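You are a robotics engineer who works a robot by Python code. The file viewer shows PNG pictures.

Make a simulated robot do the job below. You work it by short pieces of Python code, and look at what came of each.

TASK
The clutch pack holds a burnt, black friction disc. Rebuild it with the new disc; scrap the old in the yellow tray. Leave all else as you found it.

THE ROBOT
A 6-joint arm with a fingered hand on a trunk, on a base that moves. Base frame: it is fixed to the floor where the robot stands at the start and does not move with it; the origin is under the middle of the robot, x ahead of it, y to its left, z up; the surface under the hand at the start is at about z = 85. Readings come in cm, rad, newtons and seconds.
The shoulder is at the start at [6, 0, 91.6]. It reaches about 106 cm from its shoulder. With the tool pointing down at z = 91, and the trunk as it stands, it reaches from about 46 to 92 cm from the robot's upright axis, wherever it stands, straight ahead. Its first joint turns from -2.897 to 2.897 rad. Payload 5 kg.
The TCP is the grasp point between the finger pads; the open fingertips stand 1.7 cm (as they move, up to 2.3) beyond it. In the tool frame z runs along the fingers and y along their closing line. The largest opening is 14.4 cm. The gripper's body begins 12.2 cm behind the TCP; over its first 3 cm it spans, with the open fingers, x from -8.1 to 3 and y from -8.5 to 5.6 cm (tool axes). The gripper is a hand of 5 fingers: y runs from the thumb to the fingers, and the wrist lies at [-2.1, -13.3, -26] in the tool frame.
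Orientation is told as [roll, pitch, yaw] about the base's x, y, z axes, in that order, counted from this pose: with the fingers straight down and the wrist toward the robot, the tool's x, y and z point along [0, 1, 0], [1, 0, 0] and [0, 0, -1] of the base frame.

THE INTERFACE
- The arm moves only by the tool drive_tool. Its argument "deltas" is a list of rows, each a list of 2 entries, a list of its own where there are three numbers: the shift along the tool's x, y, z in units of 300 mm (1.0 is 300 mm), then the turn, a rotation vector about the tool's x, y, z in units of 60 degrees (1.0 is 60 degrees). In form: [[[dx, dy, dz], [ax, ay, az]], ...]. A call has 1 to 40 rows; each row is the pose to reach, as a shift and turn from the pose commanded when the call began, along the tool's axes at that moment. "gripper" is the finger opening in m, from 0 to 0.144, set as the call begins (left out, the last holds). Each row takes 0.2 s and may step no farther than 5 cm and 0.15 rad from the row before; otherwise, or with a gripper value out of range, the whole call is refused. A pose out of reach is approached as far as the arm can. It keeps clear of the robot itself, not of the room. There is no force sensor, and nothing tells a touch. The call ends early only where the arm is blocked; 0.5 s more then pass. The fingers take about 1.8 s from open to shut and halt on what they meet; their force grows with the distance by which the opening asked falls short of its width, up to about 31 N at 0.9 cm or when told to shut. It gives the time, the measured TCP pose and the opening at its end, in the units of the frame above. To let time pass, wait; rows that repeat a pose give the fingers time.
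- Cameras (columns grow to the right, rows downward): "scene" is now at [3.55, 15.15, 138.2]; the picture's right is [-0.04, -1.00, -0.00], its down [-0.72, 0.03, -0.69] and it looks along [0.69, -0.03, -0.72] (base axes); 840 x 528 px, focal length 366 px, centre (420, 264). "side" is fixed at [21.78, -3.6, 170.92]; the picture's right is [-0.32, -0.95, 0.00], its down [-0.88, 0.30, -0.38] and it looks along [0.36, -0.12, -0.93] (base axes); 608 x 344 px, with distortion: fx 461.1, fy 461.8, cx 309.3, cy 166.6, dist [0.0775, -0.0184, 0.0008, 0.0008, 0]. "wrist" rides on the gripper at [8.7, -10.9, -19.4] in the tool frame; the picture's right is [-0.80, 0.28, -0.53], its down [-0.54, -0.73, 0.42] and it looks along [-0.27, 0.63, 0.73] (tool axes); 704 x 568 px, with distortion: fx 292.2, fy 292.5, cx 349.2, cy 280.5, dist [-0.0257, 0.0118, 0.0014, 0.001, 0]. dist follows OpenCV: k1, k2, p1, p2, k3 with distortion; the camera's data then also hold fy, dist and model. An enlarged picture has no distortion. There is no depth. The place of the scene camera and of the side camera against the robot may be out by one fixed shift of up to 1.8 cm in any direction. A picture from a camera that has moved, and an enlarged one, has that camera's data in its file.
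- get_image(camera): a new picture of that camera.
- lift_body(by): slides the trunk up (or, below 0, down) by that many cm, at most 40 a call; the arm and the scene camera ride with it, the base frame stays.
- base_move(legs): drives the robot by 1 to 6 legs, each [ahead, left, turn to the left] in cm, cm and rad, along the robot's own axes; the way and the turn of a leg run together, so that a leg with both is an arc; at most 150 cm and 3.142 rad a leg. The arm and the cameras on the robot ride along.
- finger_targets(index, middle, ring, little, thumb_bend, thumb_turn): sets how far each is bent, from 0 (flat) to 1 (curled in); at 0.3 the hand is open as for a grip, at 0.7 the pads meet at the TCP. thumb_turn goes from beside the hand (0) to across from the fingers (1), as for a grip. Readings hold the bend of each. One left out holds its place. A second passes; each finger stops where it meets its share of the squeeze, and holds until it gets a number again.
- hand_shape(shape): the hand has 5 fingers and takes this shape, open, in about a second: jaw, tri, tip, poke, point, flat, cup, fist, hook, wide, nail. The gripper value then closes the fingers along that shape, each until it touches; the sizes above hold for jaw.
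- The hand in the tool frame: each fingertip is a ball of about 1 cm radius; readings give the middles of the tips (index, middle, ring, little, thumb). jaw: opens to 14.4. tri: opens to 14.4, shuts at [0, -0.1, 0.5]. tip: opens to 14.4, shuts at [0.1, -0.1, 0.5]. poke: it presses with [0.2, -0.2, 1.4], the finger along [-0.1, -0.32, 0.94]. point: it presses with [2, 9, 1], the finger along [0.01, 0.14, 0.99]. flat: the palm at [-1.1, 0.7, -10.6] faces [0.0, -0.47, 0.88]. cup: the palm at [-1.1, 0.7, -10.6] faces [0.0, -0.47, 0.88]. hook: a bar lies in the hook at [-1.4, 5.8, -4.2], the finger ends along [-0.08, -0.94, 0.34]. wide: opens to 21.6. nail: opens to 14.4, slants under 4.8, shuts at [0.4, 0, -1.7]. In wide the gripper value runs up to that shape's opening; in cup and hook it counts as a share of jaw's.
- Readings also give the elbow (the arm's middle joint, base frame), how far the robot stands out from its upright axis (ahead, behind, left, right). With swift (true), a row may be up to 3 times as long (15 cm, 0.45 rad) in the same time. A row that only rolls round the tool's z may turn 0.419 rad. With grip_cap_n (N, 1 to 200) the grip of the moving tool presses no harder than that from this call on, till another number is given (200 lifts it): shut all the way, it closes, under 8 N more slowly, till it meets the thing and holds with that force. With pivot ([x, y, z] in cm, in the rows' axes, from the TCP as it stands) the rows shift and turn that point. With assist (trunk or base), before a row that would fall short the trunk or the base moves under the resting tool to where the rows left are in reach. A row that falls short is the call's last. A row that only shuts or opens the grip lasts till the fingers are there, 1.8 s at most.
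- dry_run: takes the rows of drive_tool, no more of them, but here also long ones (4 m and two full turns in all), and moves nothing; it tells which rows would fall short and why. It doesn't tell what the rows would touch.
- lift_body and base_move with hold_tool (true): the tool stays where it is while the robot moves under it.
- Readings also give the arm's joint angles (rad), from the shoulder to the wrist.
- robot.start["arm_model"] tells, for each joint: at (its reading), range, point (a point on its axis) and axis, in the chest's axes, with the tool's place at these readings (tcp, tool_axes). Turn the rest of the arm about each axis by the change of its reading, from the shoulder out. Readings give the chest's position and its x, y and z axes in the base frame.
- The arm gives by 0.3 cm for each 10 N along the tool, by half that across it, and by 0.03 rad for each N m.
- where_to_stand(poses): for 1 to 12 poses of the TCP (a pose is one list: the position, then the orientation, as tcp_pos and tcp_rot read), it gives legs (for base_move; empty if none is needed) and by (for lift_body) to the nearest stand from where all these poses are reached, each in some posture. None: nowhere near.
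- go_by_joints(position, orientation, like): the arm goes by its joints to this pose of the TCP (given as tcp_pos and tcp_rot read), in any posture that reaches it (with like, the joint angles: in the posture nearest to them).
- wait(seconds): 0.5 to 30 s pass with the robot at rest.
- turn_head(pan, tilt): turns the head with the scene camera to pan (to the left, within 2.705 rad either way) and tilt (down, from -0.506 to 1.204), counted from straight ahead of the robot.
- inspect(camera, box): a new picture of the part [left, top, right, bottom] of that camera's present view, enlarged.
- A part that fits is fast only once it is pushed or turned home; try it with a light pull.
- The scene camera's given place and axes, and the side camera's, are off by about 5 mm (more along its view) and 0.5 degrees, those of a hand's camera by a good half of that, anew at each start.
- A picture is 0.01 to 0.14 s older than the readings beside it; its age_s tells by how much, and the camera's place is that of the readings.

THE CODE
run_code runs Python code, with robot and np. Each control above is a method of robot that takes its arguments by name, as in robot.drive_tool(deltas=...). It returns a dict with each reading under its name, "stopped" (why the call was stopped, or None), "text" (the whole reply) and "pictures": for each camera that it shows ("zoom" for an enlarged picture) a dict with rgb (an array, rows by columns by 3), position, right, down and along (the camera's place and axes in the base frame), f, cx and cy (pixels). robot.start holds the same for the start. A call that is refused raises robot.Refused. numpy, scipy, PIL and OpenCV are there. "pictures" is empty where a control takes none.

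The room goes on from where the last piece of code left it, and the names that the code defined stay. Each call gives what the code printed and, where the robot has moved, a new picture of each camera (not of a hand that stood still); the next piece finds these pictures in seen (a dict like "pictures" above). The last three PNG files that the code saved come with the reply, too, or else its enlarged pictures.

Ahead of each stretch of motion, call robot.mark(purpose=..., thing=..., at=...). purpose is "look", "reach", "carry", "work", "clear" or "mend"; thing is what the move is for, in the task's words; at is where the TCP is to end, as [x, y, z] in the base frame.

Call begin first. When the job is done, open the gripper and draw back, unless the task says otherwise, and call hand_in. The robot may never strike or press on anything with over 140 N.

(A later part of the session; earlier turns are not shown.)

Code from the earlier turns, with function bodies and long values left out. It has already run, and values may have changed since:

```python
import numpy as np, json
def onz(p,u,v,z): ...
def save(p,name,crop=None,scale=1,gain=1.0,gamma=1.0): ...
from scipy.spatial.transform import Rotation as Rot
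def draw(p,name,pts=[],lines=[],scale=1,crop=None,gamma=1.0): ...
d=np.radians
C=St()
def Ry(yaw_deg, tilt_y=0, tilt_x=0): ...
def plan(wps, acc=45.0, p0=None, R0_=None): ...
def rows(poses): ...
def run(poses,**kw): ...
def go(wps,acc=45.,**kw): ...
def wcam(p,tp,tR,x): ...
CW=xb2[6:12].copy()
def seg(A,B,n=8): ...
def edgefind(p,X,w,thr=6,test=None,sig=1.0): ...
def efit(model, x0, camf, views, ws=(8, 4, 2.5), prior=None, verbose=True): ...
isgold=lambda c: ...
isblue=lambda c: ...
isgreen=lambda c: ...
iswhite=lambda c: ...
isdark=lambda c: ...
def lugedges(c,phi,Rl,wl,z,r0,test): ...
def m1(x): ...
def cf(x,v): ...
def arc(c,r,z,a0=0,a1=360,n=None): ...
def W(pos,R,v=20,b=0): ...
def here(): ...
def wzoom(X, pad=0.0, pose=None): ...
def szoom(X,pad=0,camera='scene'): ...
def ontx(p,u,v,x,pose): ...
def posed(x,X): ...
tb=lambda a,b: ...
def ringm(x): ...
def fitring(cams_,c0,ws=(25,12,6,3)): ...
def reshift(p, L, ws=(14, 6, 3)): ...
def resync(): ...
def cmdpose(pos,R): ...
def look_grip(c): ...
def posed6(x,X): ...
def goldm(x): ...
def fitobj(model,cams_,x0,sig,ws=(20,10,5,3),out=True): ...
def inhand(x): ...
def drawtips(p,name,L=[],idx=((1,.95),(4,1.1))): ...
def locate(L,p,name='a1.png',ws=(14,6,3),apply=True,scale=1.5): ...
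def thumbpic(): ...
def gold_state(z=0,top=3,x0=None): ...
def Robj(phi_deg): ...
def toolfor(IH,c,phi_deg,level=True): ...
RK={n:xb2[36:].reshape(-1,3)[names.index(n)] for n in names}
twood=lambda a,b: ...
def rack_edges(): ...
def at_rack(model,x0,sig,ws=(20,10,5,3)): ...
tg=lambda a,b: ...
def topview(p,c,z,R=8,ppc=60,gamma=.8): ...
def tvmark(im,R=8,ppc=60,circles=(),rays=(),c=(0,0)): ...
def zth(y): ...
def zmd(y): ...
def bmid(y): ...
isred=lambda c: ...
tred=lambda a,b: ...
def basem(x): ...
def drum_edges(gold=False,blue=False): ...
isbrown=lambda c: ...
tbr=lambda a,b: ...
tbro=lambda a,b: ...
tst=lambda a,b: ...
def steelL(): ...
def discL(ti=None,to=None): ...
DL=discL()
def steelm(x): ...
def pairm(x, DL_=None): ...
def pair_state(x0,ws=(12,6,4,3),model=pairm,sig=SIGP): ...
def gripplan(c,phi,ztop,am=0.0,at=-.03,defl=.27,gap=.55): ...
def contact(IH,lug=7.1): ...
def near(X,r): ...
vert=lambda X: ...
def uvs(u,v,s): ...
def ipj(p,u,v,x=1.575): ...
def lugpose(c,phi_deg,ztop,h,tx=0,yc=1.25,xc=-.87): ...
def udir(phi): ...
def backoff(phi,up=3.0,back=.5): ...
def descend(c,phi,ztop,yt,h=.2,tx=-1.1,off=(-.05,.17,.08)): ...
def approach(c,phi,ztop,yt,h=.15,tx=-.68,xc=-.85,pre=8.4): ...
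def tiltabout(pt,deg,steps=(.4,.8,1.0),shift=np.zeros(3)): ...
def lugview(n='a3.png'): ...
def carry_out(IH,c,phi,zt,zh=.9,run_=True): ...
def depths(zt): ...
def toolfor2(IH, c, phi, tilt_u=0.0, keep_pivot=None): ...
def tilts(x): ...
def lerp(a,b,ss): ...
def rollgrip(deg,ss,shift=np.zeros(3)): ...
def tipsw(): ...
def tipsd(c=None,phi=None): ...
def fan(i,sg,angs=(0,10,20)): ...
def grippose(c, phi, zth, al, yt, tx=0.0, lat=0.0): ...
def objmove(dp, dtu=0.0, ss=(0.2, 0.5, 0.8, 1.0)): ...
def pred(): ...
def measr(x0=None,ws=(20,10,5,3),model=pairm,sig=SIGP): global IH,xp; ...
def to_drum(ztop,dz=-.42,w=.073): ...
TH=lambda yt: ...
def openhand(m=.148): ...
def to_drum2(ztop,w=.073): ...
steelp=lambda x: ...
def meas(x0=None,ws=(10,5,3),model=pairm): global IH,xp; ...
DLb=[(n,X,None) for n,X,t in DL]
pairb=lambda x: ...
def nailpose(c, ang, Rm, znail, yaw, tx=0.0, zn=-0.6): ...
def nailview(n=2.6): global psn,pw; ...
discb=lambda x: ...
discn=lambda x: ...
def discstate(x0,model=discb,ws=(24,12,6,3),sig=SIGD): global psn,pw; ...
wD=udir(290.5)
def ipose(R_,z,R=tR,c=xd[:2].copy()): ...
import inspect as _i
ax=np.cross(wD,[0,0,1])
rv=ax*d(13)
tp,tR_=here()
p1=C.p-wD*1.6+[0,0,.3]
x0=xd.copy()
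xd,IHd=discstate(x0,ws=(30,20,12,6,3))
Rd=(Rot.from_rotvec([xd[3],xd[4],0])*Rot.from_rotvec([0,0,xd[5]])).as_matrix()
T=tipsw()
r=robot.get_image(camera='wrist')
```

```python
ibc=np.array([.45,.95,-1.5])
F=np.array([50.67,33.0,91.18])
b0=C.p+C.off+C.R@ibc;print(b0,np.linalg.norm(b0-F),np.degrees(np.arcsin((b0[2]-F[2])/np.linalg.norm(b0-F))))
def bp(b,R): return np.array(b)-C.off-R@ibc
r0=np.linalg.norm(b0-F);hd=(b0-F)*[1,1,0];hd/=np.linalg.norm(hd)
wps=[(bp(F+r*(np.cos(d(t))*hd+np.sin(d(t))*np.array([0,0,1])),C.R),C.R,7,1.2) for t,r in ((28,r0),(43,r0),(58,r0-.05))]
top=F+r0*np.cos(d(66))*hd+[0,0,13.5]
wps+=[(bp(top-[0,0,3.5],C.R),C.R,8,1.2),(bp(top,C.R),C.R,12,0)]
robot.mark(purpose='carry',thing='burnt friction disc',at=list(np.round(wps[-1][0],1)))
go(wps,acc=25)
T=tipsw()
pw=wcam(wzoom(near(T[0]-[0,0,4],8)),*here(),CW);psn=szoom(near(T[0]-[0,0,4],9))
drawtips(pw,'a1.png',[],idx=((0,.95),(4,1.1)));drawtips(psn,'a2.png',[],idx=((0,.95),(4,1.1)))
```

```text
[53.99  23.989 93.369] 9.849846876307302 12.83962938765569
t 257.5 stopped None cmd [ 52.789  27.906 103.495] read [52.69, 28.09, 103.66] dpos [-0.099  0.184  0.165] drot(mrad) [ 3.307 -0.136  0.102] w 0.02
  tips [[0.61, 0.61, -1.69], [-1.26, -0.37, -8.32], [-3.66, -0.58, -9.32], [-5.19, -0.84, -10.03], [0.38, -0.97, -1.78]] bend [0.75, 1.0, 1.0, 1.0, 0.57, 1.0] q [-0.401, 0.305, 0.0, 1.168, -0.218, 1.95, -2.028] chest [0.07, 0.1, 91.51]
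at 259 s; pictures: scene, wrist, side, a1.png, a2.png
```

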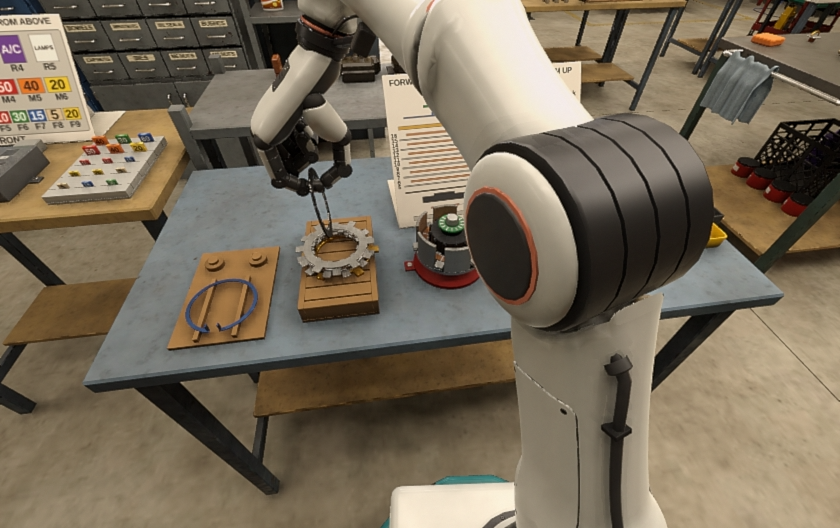

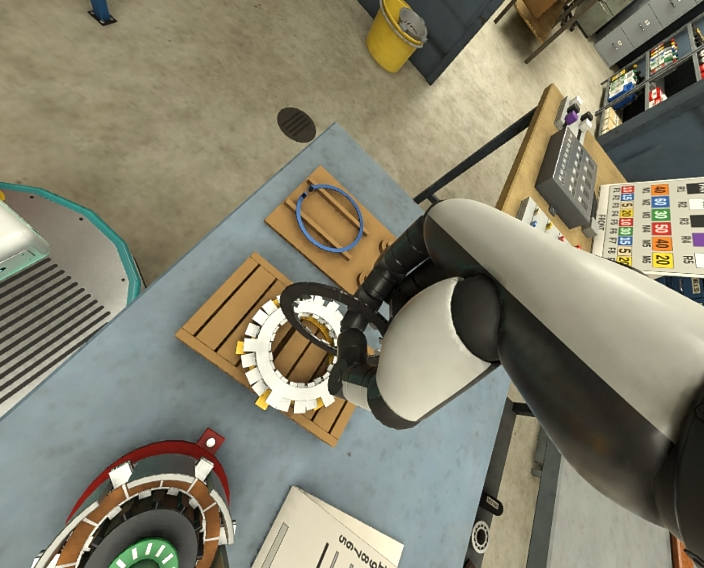

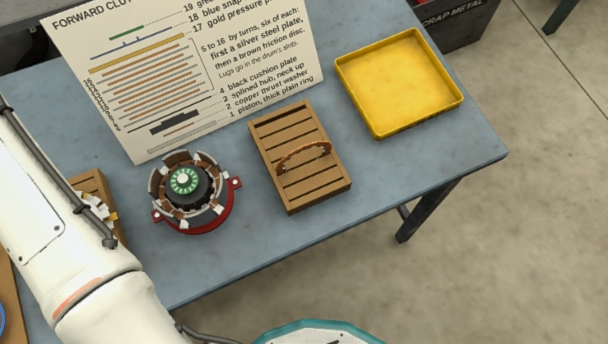

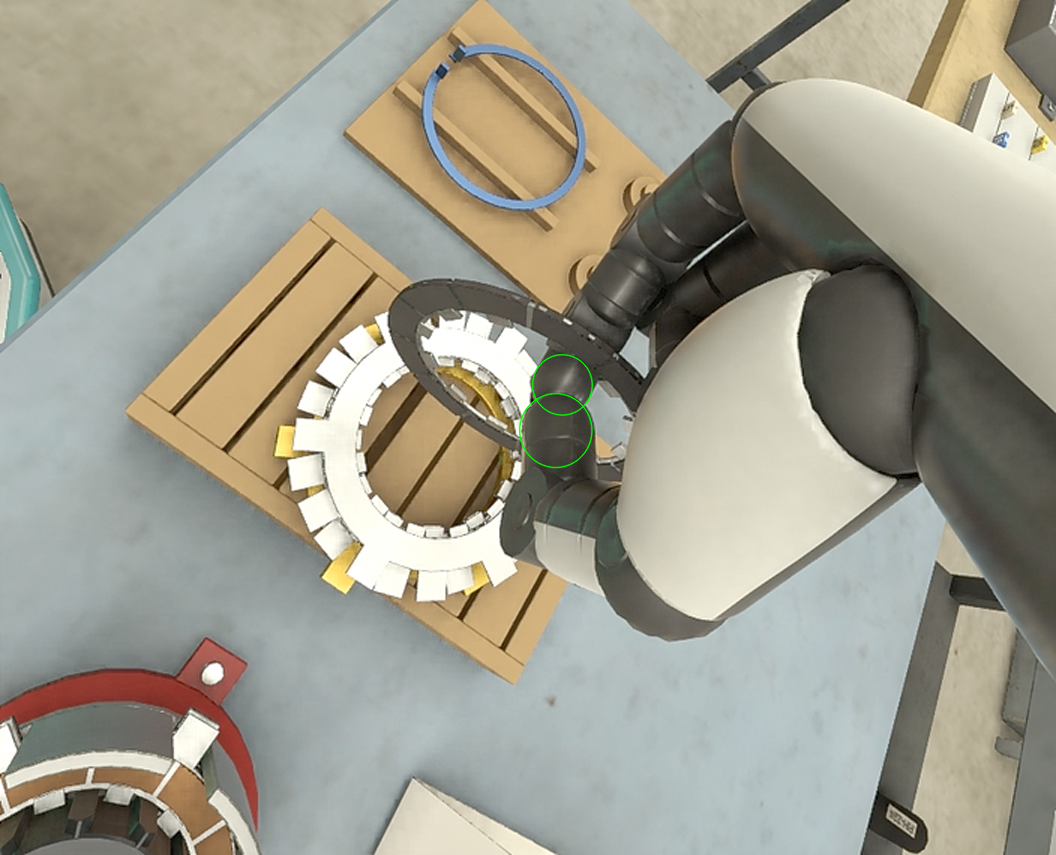

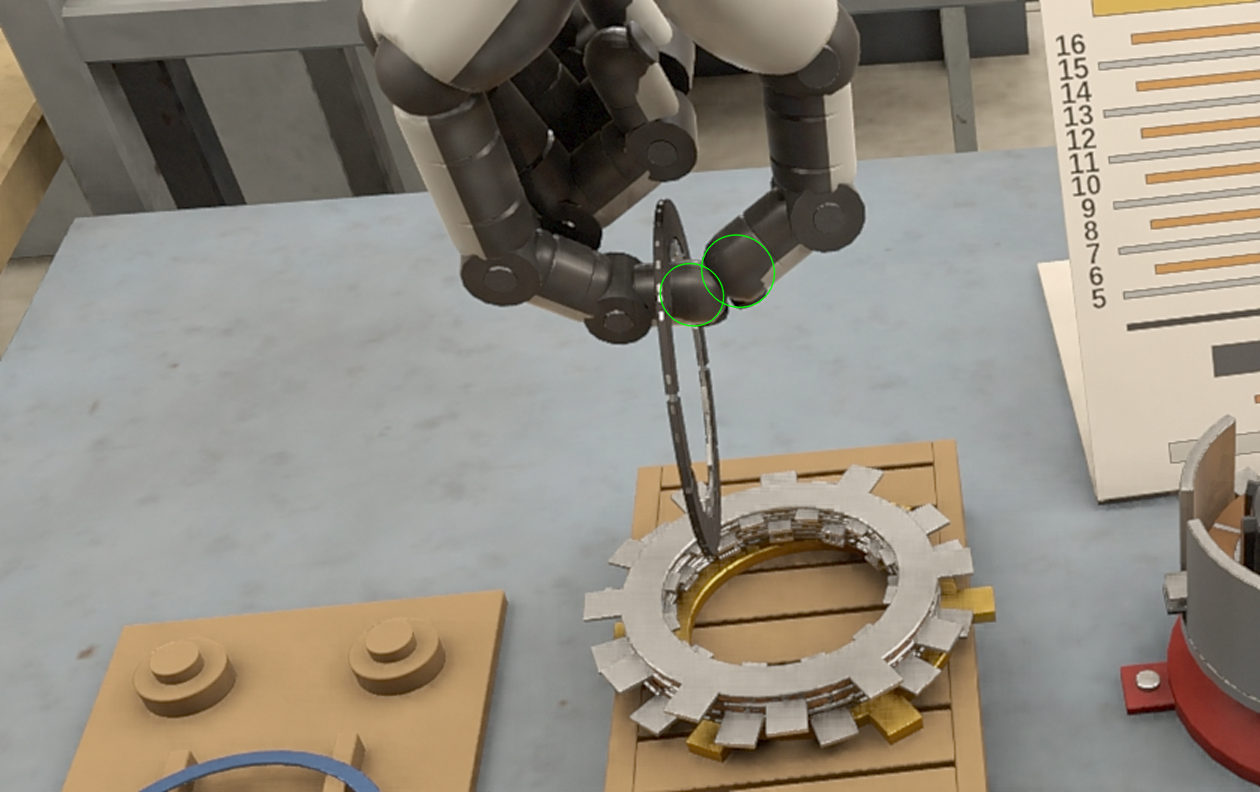

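```python
print(RK)
print([(n,len(X),t) for n,X,t in DL][:12],len(DL))
pt=szoom(np.array([[52,-25,85],[55,-52,88],[79,-50,88],[77,-25,88]]),2,'side')
save(pt,'a1.png',scale=1.5)
pn=szoom(near(np.array([53.5,-13.8,91.3]),9),2,'side')
save(pn,'a2.png',scale=1.5,gamma=.8)
print(pt['rgb'].shape,pn['rgb'].shape)
```

```text
{'LR_BL': array([63.248, 36.253, 88.863]), 'LR_BR': array([64.724, 23.169, 88.862]), 'LR_FR': array([42.222, 20.59 , 88.867]), 'LR_FL': array([40.698, 33.605, 88.867]), 'LR_FRb': array([42.21 , 20.615, 85.016]), 'RR_BL': array([65.293, -5.785, 88.865]), 'RR_BR': array([ 66.749, -18.874,  88.871]), 'RR_FR': array([ 47.095, -21.17 ,  88.862]), 'RR_FL': array([45.562, -8.14 , 88.857]), 'BD_FL': array([35.88 , 54.119, 85.651]), 'BD_FR': array([37.608, 39.16 , 85.726]), 'BD_BL': array([57.628, 56.649, 85.7  ]), 'rail1f': array([36.79 , 49.226, 86.711]), 'rail2f': array([37.508, 43.271, 86.692]), 'rail2b': array([50.445, 44.784, 86.76 ]), 'rail1b': array([49.764, 50.743, 86.734]), 'boltR': array([55.282, -0.299, 85.59 ]), 'boltL': array([53.476, 15.238, 85.626]), 'earL': array([49.067,  7.805, 94.951]), 'earR': array([49.293,  5.91 , 94.959]), 'shaft': array([54.517,  7.506, 96.421])}
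[('di', 7, <function <lambda> at 0x7efff72c4720>), ('do', 7, <function <lambda> at 0x7efff72c6700>), ('dg', 4, <function <lambda> at 0x7efff72c4720>), ('dg', 4, <function <lambda> at 0x7efff72c4720>), ('di', 7, <function <lambda> at 0x7efff72c4720>), ('do', 7, <function <lambda> at 0x7efff72c6700>), ('dg', 4, <function <lambda> at 0x7efff72c4720>), ('dg', 4, <function <lambda> at 0x7efff72c4720>), ('di', 7, <function <lambda> at 0x7efff72c4720>), ('do', 7, <function <lambda> at 0x7efff72c6700>), ('dg', 4, <function <lambda> at 0x7efff72c4720>), ('dg', 4, <function <lambda> at 0x7efff72c4720>)] 48
(346, 608, 3) (346, 608, 3)
at 261 s; pictures: a1.png, a2.png
```

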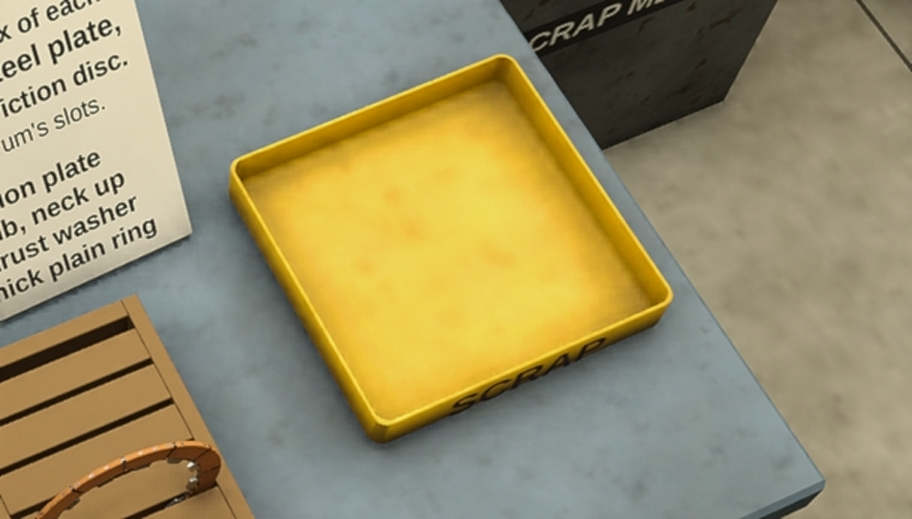

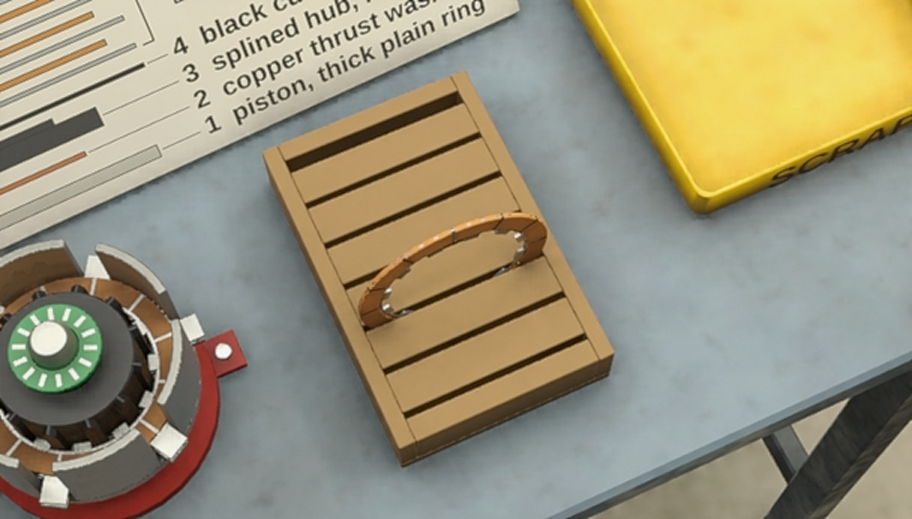

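```python
def u2(p,u,v,s=1.5): return np.array([(u+.5)/s-.5,(v+.5)/s-.5])
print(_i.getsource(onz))
for z in(87.5,88):
    print(z,[np.round(onz(pt,u2(pt,*q),z),1) for q in((375,428),(674,300),(508,52),(228,163))])
print('bottom',[np.round(onz(pt,u2(pt,*q),85),1) for q in((380,443),(658,322))], 'floor',[np.round(onz(pt,u2(pt,*q),85.3),1) for q in((500,78),(245,190))])
# hanging disc
T=tipsw()
pw=locate(rack_edges(),wzoom(np.r_[near(T[0]-[0,0,4],8),[RK['LR_FR'],RK['LR_FL']]],3),None)
psn=reshift(szoom(np.r_[near(T[0]-[0,0,4],9),[RK['LR_FR'],RK['LR_FL']]],3),rack_edges())
T=tipsw()
def vert(x):  # centre, normal azimuth, normal elevation, spin
    n=np.array([np.cos(x[3])*np.cos(x[4]),np.sin(x[3])*np.cos(x[4]),np.sin(x[4])]);e1=np.cross([0,0,1],n);e1/=np.linalg.norm(e1);e2=np.cross(n,e1)
    return np.c_[e2*np.cos(x[5])-e1*np.sin(x[5]),-e1*np.cos(x[5])-e2*np.sin(x[5]),n]
def vmodel(L): return lambda x:[(n,x[:3]+X@vert(x).T,t) for n,X,t in L]
x0=np.r_[T[0]+C.R[:,1]*.9-[0,0,3.3],d(104+180+5),0,0]
print(np.linalg.det(vert(x0)))
for p,n in((pw,'a1.png'),(psn,'a2.png')): draw(p,n,lines=[(X,(255,0,0)) for _,X,_ in vmodel(DLb)(x0)],scale=1.5,gamma=.7)
```

```text
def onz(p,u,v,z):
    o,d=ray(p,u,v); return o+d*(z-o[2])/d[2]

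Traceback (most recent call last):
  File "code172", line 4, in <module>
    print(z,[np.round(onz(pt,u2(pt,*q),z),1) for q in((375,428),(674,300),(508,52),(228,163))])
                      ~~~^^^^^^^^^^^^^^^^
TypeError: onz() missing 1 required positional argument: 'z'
at 261 s; pictures: none, as the robot has not moved
```

```python
for z in(87.5,88):
    print(z,[np.round(onz(pt,*u2(pt,*q),z),1) for q in((375,428),(674,300),(508,52),(228,163))])
print('bottom',[np.round(onz(pt,*u2(pt,*q),85),1) for q in((380,443),(658,322))], 'floor',[np.round(onz(pt,*u2(pt,*q),85.3),1) for q in((500,78),(245,190))])
T=tipsw()
pw=locate(rack_edges(),wzoom(np.r_[near(T[0]-[0,0,4],8),[RK['LR_FR'],RK['LR_FL']]],3),None)
psn=reshift(szoom(np.r_[near(T[0]-[0,0,4],9),[RK['LR_FR'],RK['LR_FL']]],3),rack_edges())
T=tipsw()
def vert(x):  # centre, normal azimuth, normal elevation, spin
    n=np.array([np.cos(x[3])*np.cos(x[4]),np.sin(x[3])*np.cos(x[4]),np.sin(x[4])]);e1=np.cross([0,0,1],n);e1/=np.linalg.norm(e1);e2=np.cross(n,e1)
    a=e2*np.cos(x[5])-e1*np.sin(x[5]);return np.c_[a,np.cross(n,a),n]
def vmodel(L): return lambda x:[(n,x[:3]+X@vert(x).T,t) for n,X,t in L]
x0=np.r_[T[0]+C.R[:,1]*.9-[0,0,3.3],d(104+180+5),0,0]
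print(np.linalg.det(vert(x0)))
for p,n in((pw,'a1.png'),(psn,'a2.png')): draw(p,n,lines=[(X,(255,0,0)) for _,X,_ in vmodel(DLb)(x0)],scale=1.5,gamma=.7)
```

```text
87.5 [array([ 55. , -29.4,  87.5]), array([ 57.3, -49.2,  87.5]), array([ 77. , -46.9,  87.5]), array([ 74.6, -27.3,  87.5])]
88 [array([ 54.8, -29.2,  88. ]), array([ 57.1, -49. ,  88. ]), array([ 76.6, -46.7,  88. ]), array([ 74.3, -27.2,  88. ])]
bottom [array([ 55., -30.,  85.]), array([ 57.3, -49. ,  85. ])] floor [array([ 76.7, -46.8,  85.3]), array([ 73.8, -28.3,  85.3])]
n 145 med 0.1 inl 0.95
tool corr [-0.049 -0.016  0.061] [-0.085 -0.327 -1.666] off [-0.031  0.211 -0.004] offR [ 6.221 -1.473 -3.562]
n 127 med 0.32 inl 1.0
shift [ 1.412 -0.671]
1.0000000000000002
at 261 s; pictures: a1.png, a2.png
```

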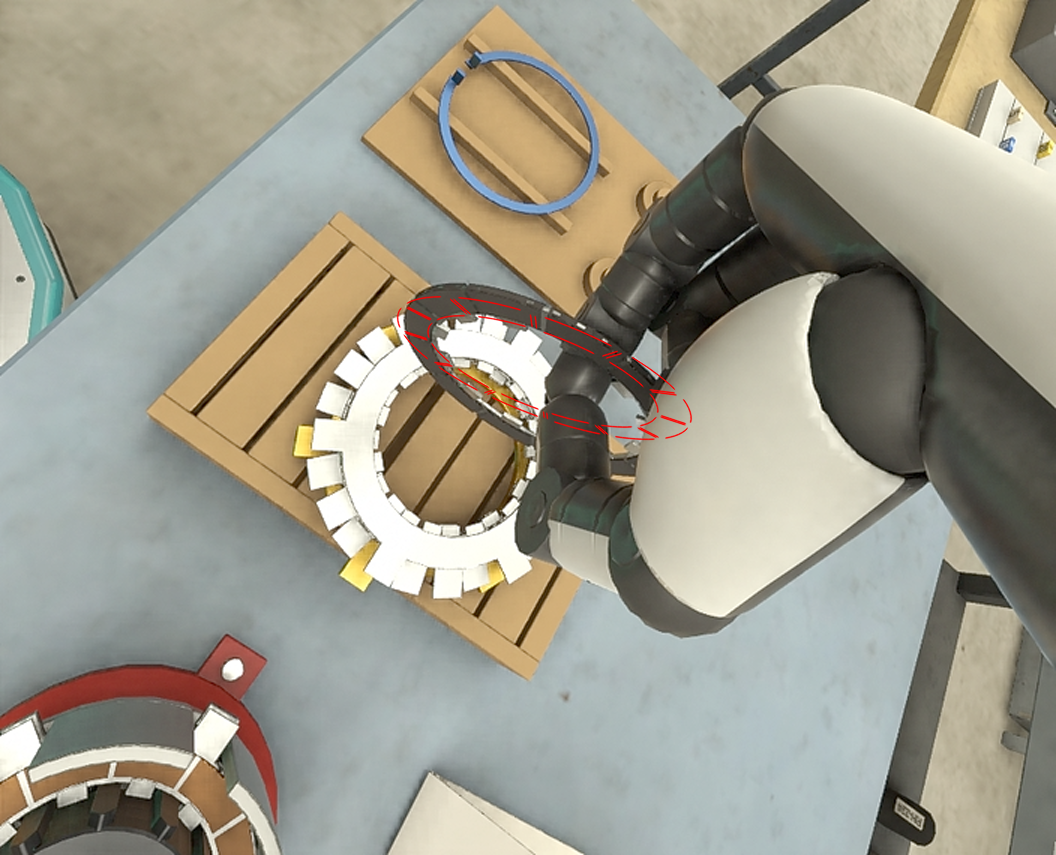

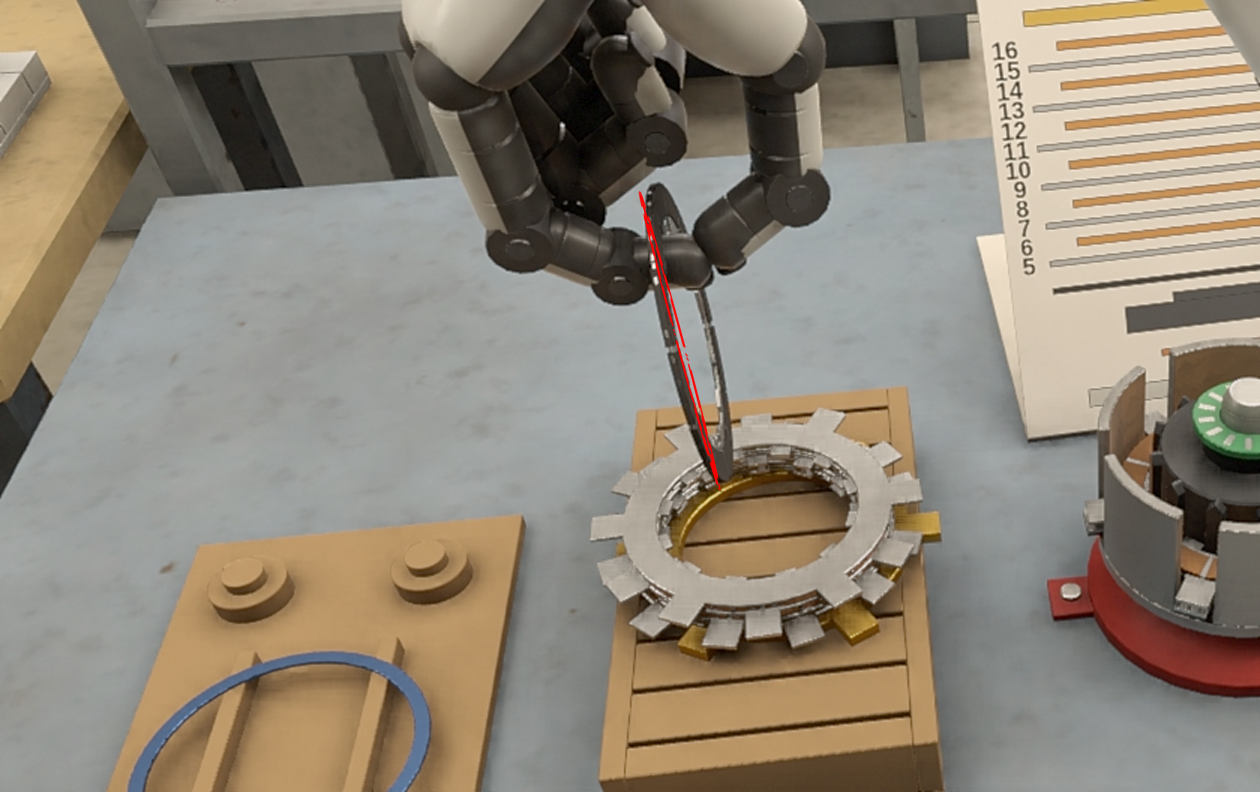

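```python
S=set()
for l in C.log:
    r=l[2]
    if r['shape']=='nail' and r['width']>3: print(r['t'],r['width'],r['bend'],r['fingertips'][0],r['fingertips'][4])
R1=Ry(14,0,13);R2=Ry(14,0,6)
fd=udir(7)
Ft=np.array([72.3,-37.4,85.3])
def dry(ps):
    print(robot.dry_run(deltas=rows(ps))['text'])
b1=np.array([56,18,110.]);b2=np.array([68,-30,109.5]);b3=Ft-fd*1.5+[0,0,11.]
dry([(bp(b1,Ry(92,0,13)),Ry(92,0,13)),(bp(b2,Ry(22,0,13)),Ry(22,0,13)),(bp(b3,R1),R1),(bp(Ft-fd*9+[0,0,3.3],R2),R2)])
print(robot.start['arm_model'])
```

```text
0.9 14.0 [0.32, 0.9, 0.94, 0.92, 0.31, 0.97] [0.09, 7.6, 0.64] [-0.02, -8.28, 0.23]
17.1 3.2 [0.71, 0.93, 0.95, 0.97, 0.48, 1.0] [0.25, 2.67, -1.49] [0.19, -2.63, -1.69]
18.8 3.2 [0.71, 0.93, 0.95, 0.96, 0.48, 1.0] [0.25, 2.67, -1.49] [0.19, -2.63, -1.69]
229.6 13.23 [0.3, 0.92, 0.94, 0.93, 0.32, 0.97] [0.09, 8.16, 0.44] [0.02, -8.24, 0.3]
249.6 4.19 [0.68, 0.93, 0.95, 0.96, 0.48, 1.0] [0.19, 3.31, -1.6] [0.19, -3.44, -1.73]
251.0 4.33 [0.67, 0.93, 0.95, 0.96, 0.48, 1.0] [0.19, 3.31, -1.6] [0.21, -3.46, -1.74]
252.5 4.36 [0.67, 0.93, 0.95, 0.96, 0.48, 1.0] [0.19, 3.31, -1.6] [0.23, -3.47, -1.81]
would fall short: row 2, 3 (row 2: the arm is stretched; short by 6.5 cm and 0.157 rad; another posture of the arm reaches the last pose; with assist the robot looks for a place from which the rows are in reach)
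fingertips at the last pose, as now bent (base frame): [[62.9, -38.5, 88.8], [63.1, -40.3, 95.6], [63.5, -42.7, 96.6], [63.8, -44.3, 97.3], [61.4, -39.2, 89.2]]
{'at': [1.02398, -0.00227, 0.0, 1.37078, 0.02409, 1.71007, -1.52961], 'range': [[-2.86234, 2.86234], [-1.46608, 2.05949], [0.0, 0.0], [0.03491, 2.56563], [-2.86234, 2.86234], [-2.86234, 2.86234], [-3.00197, 3.00197]], 'point': [[5.98, 0.03, -17.14], [5.97, 0.04, 0.03], [5.96, 0.07, 10.64], [7.96, -3.22, 35.41], [14.23, -13.53, 41.89], [28.44, -36.87, 47.51], [32.66, -36.87, 41.92]], 'axis': [[0.0003, -0.0005, -1.0], [0.8542, 0.52, 0.0], [0.0, 0.0, 0.0], [0.8542, 0.52, 0.0], [0.5093, -0.8367, 0.2015], [0.992, 0.0353, 0.1213], [0.6019, -0.0005, -0.7986]], 'slides': [False, False, False, False, False, False, False], 'tcp': [41.78, -34.75, 21.49], 'tool_axes': [[0.0004, 1.0, -0.0004], [1.0, -0.0004, 0.0001], [0.0001, -0.0004, -1.0]]}
at 261 s; pictures: scene, wrist, side
```

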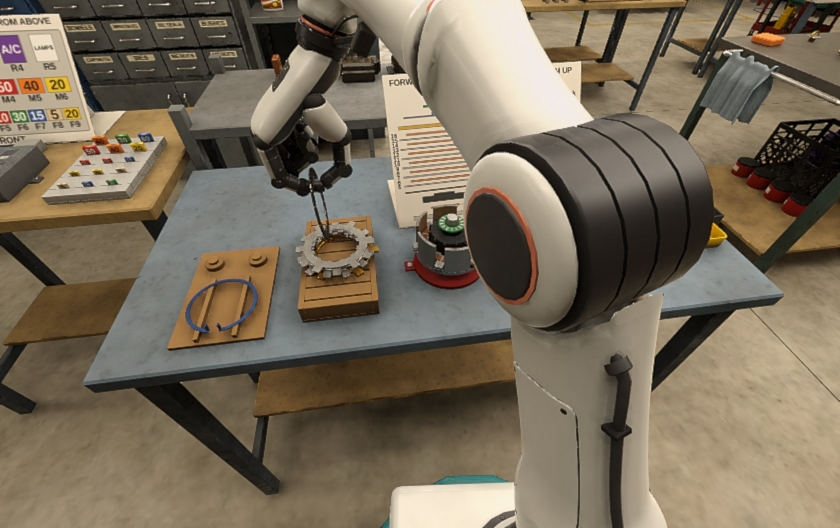

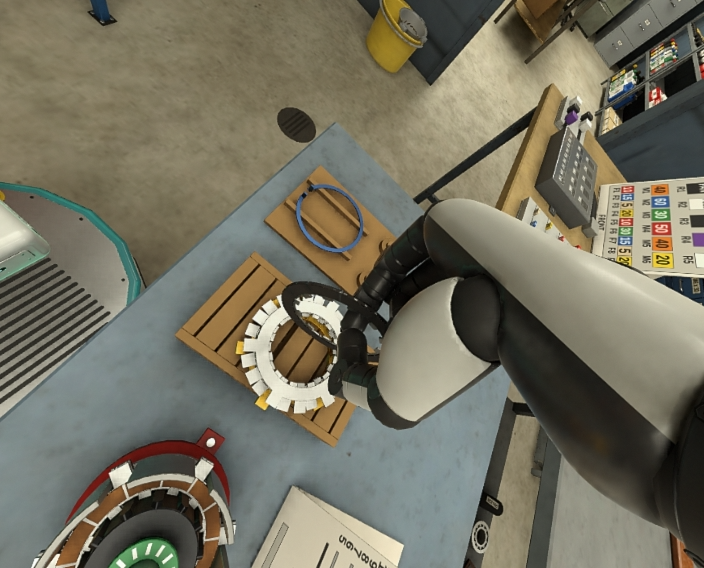

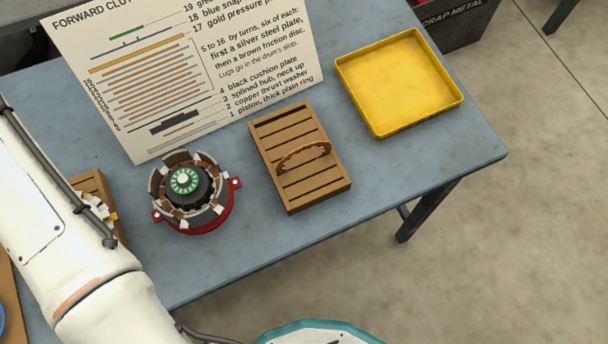

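```python
Ra,Rb,Rc,Rd_=Ry(96,0,11),Ry(42,0,6),Ry(18,0,4),Ry(14,0,4)
Ft=np.array([71.8,-37.5,85.3])
b1=np.array([53.5,20,108.8]);b2=np.array([56,-19,108.8]);b3=np.array([67.5,-36.5,100.5]);b4=Ft-fd*1.0+[0,0,10.6]
wps=[(bp(b1,Ra),Ra,20,4),(bp(b2,Rb),Rb,22,6),(bp(b3,Rc),Rc,20,4),(bp(b4,Rd_),Rd_,12,0)]
ps=plan(wps,acc=25);print(len(ps))
last=[(bp(Ft-fd*9+[0,0,3.3],Rd_),Rd_)]
print(robot.dry_run(deltas=rows(ps+last))['text'])
# sign corners
pS=szoom(np.array([[60,25,85],[60,-32,85],[80,25,115],[85,-32,115]]),2,'side');save(pS,'a1.png',scale=1.5)
```

```text
27
every row is in reach
fingertips at the last pose, as now bent (base frame): [[62.4, -38.6, 88.8], [62.4, -40.5, 95.6], [62.7, -42.9, 96.6], [63.0, -44.4, 97.3], [60.9, -39.3, 89.1]]
at 261 s; pictures: scene, wrist, side, a1.png
```

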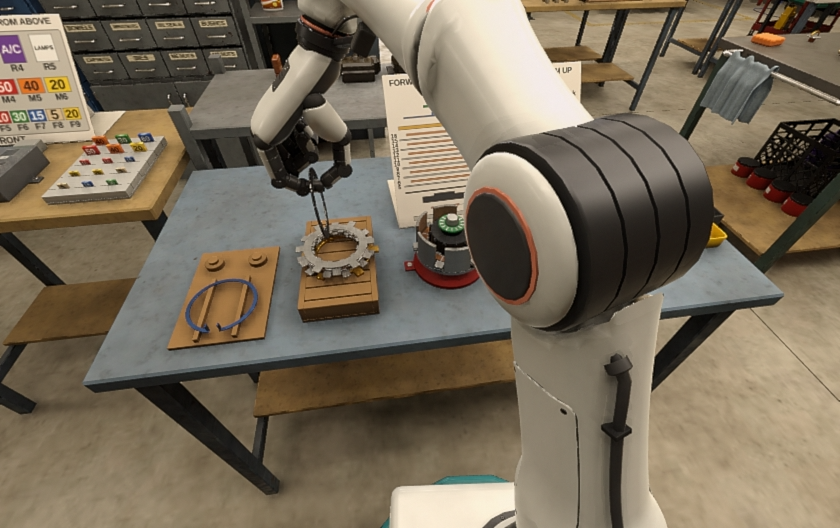

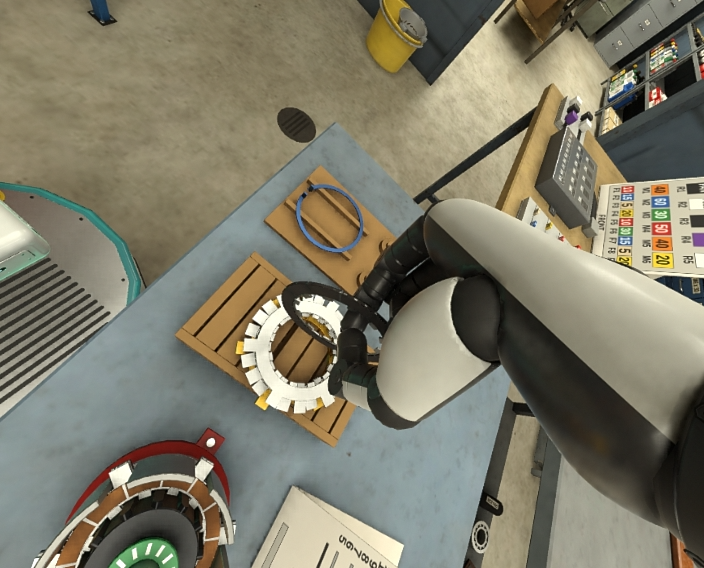

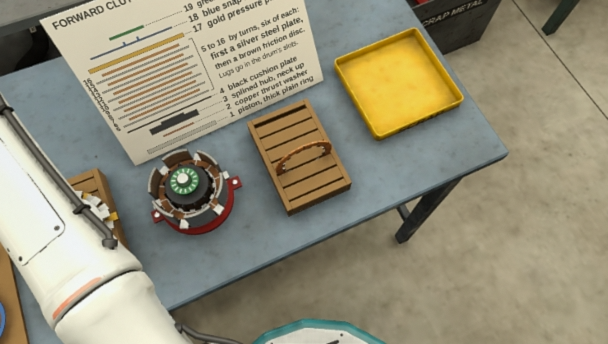

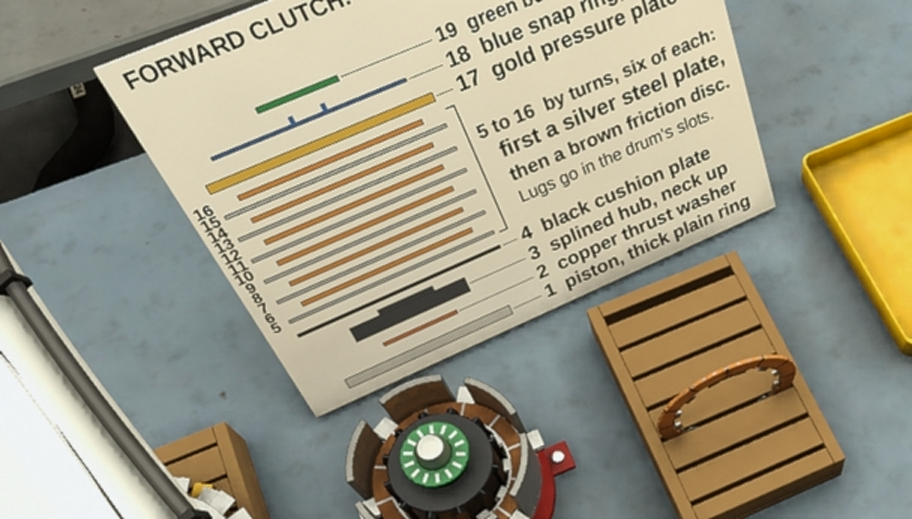

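```python
robot.mark(purpose='carry',thing='burnt friction disc',at=list(np.round(ps[-1][0],1)))
run(ps)
T=tipsw()
pw=wcam(wzoom(near(T[0]-[0,0,5],13)),*here(),CW);pd_=szoom(near(T[0]-[2,0,5],13),2,'side')
TR=np.array([[55,-29.4,87.6],[57.3,-49.2,87.6],[77,-46.9,87.6],[74.6,-27.3,87.6],[55,-29.4,87.6]])
draw(pw,'a1.png',lines=[(np.concatenate([seg(TR[i],TR[i+1],10) for i in range(4)]),(255,0,0))],scale=1.5,gamma=.8);drawtips(pd_,'a2.png',[],idx=((0,.95),(4,1.1)))
```

```text
t 267.1 stopped None cmd [ 69.926 -38.524  94.474] read [69.69, -38.22, 94.54] dpos [-0.236  0.304  0.066] drot(mrad) [4.307 3.332 1.3  ] w 0.02
  tips [[0.61, 0.61, -1.69], [-1.26, -0.37, -8.32], [-3.66, -0.58, -9.32], [-5.19, -0.84, -10.03], [0.38, -0.97, -1.78]] bend [0.75, 1.0, 1.0, 1.0, 0.57, 1.0] q [0.682, 0.791, 0.0, 0.684, -0.002, 1.583, -1.429] chest [0.17, -0.13, 91.64]
at 268 s; pictures: scene, wrist, side, a1.png, a2.png
```

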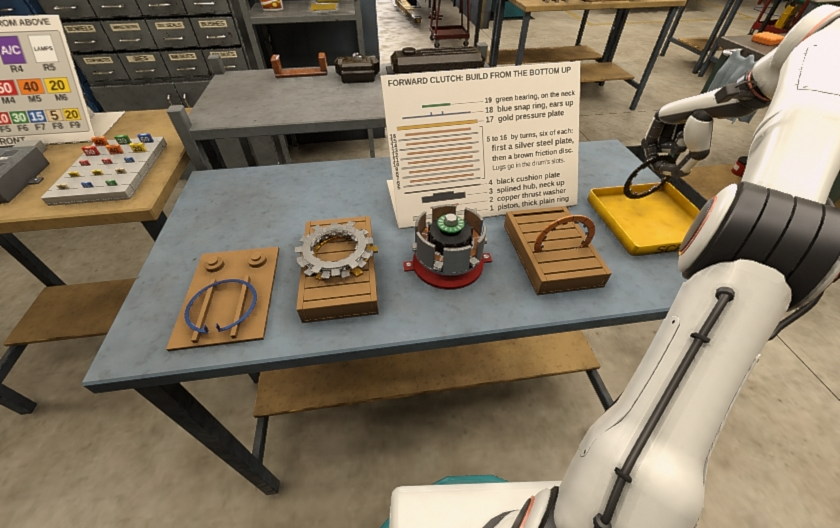

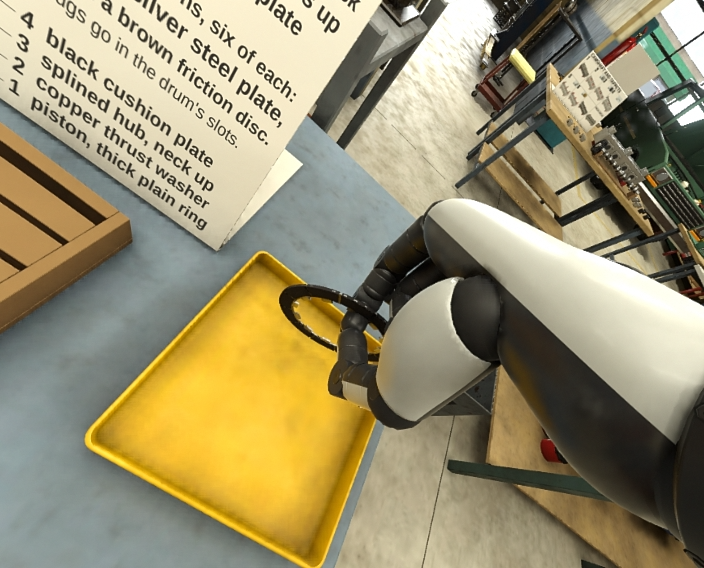

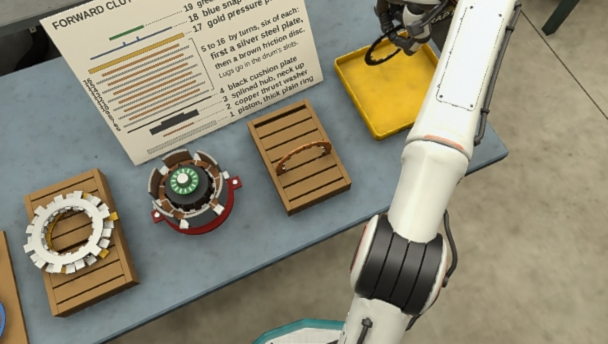

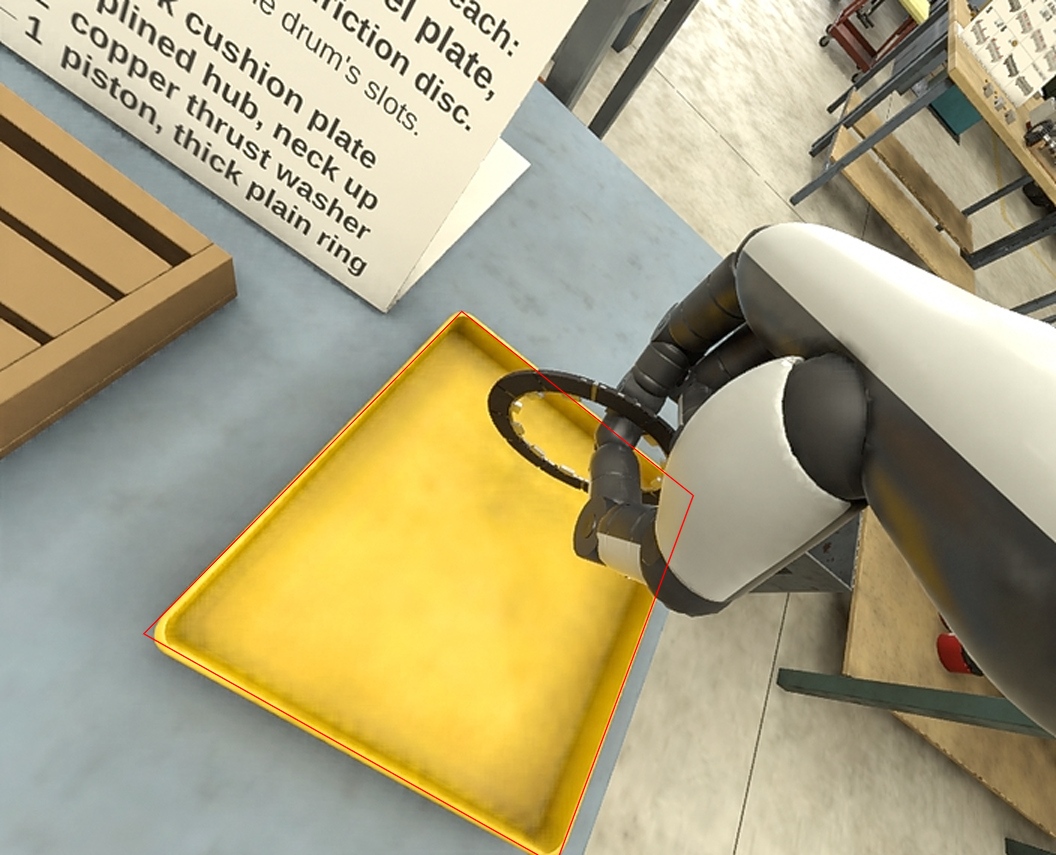

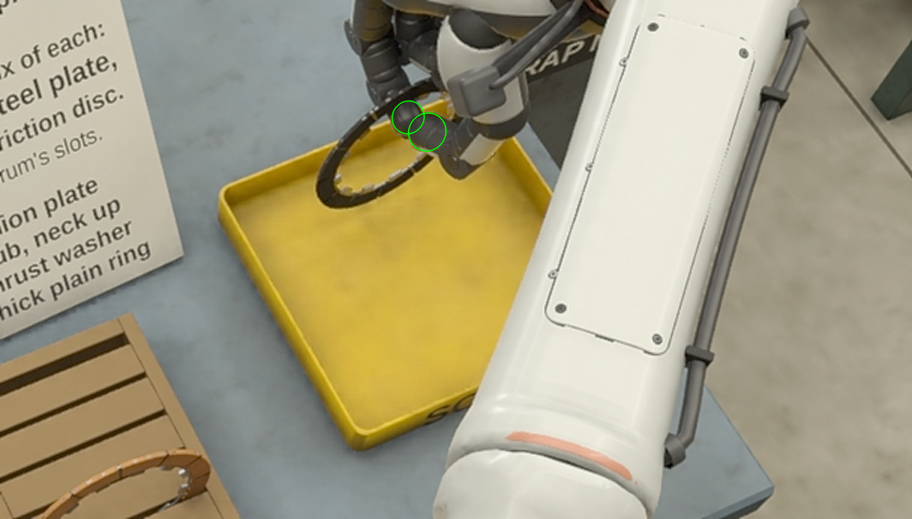

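```python
resync()
ibc=np.array([.61,.61,-1.69]);kb=np.array([.55,1.5,-2.45])  # contact on top of the index, tool frame
def kp(K,R): return np.array(K)-C.off-R@kb
K0=C.p+C.off+C.R@kb;print(K0)
Ft=np.array([73.0,-37.3,85.3]);ez=np.array([0,0,1.])
wps=[(kp(Ft+9.75*ez,Ry(14,0,4)),Ry(14,0,4),6,.8)]
for t,tx in((74,5),(58,7),(42,9),(30,11),(21,12)):
    R_=Ry(14,0,tx);wps.append((kp(Ft+9.6*(-np.cos(d(t))*fd+np.sin(d(t))*ez),R_),R_,8,1.2))
ps=plan(wps,acc=25);print(len(ps))
robot.mark(purpose='carry',thing='burnt friction disc',at=list(np.round(ps[-1][0],1)))
run(ps)
T=tipsw();print(T[[0,4]])
pw=wcam(wzoom(near(T[0]+fd*3,10)),*here(),CW);psn=szoom(near(T[0]+fd*3,11),2)
drawtips(pw,'a1.png',[],idx=((0,.95),(4,1.1)));drawtips(psn,'a2.png',[],idx=((0,.95),(4,1.1)))
```

```text
[ 71.38  -37.376  96.809]
12
t 271.1 stopped None cmd [ 62.351 -39.615  86.66 ] read [62.15, -39.59, 86.78] dpos [-0.201  0.025  0.12 ] drot(mrad) [-1.318 -2.836 -5.933] w 0.02
  tips [[0.55, 0.4, -1.63], [-1.24, -0.26, -8.33], [-3.66, -0.58, -9.32], [-5.19, -0.84, -10.03], [0.32, -0.91, -1.88]] bend [0.76, 1.0, 1.0, 1.0, 0.57, 1.0] q [0.724, 0.642, 0.0, 1.084, -0.009, 1.393, -1.468] chest [0.16, -0.14, 91.64]
[[ 62.899 -38.705  88.171]
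 [ 61.763 -39.229  88.686]]
at 273 s; pictures: scene, wrist, side, a1.png, a2.png
```

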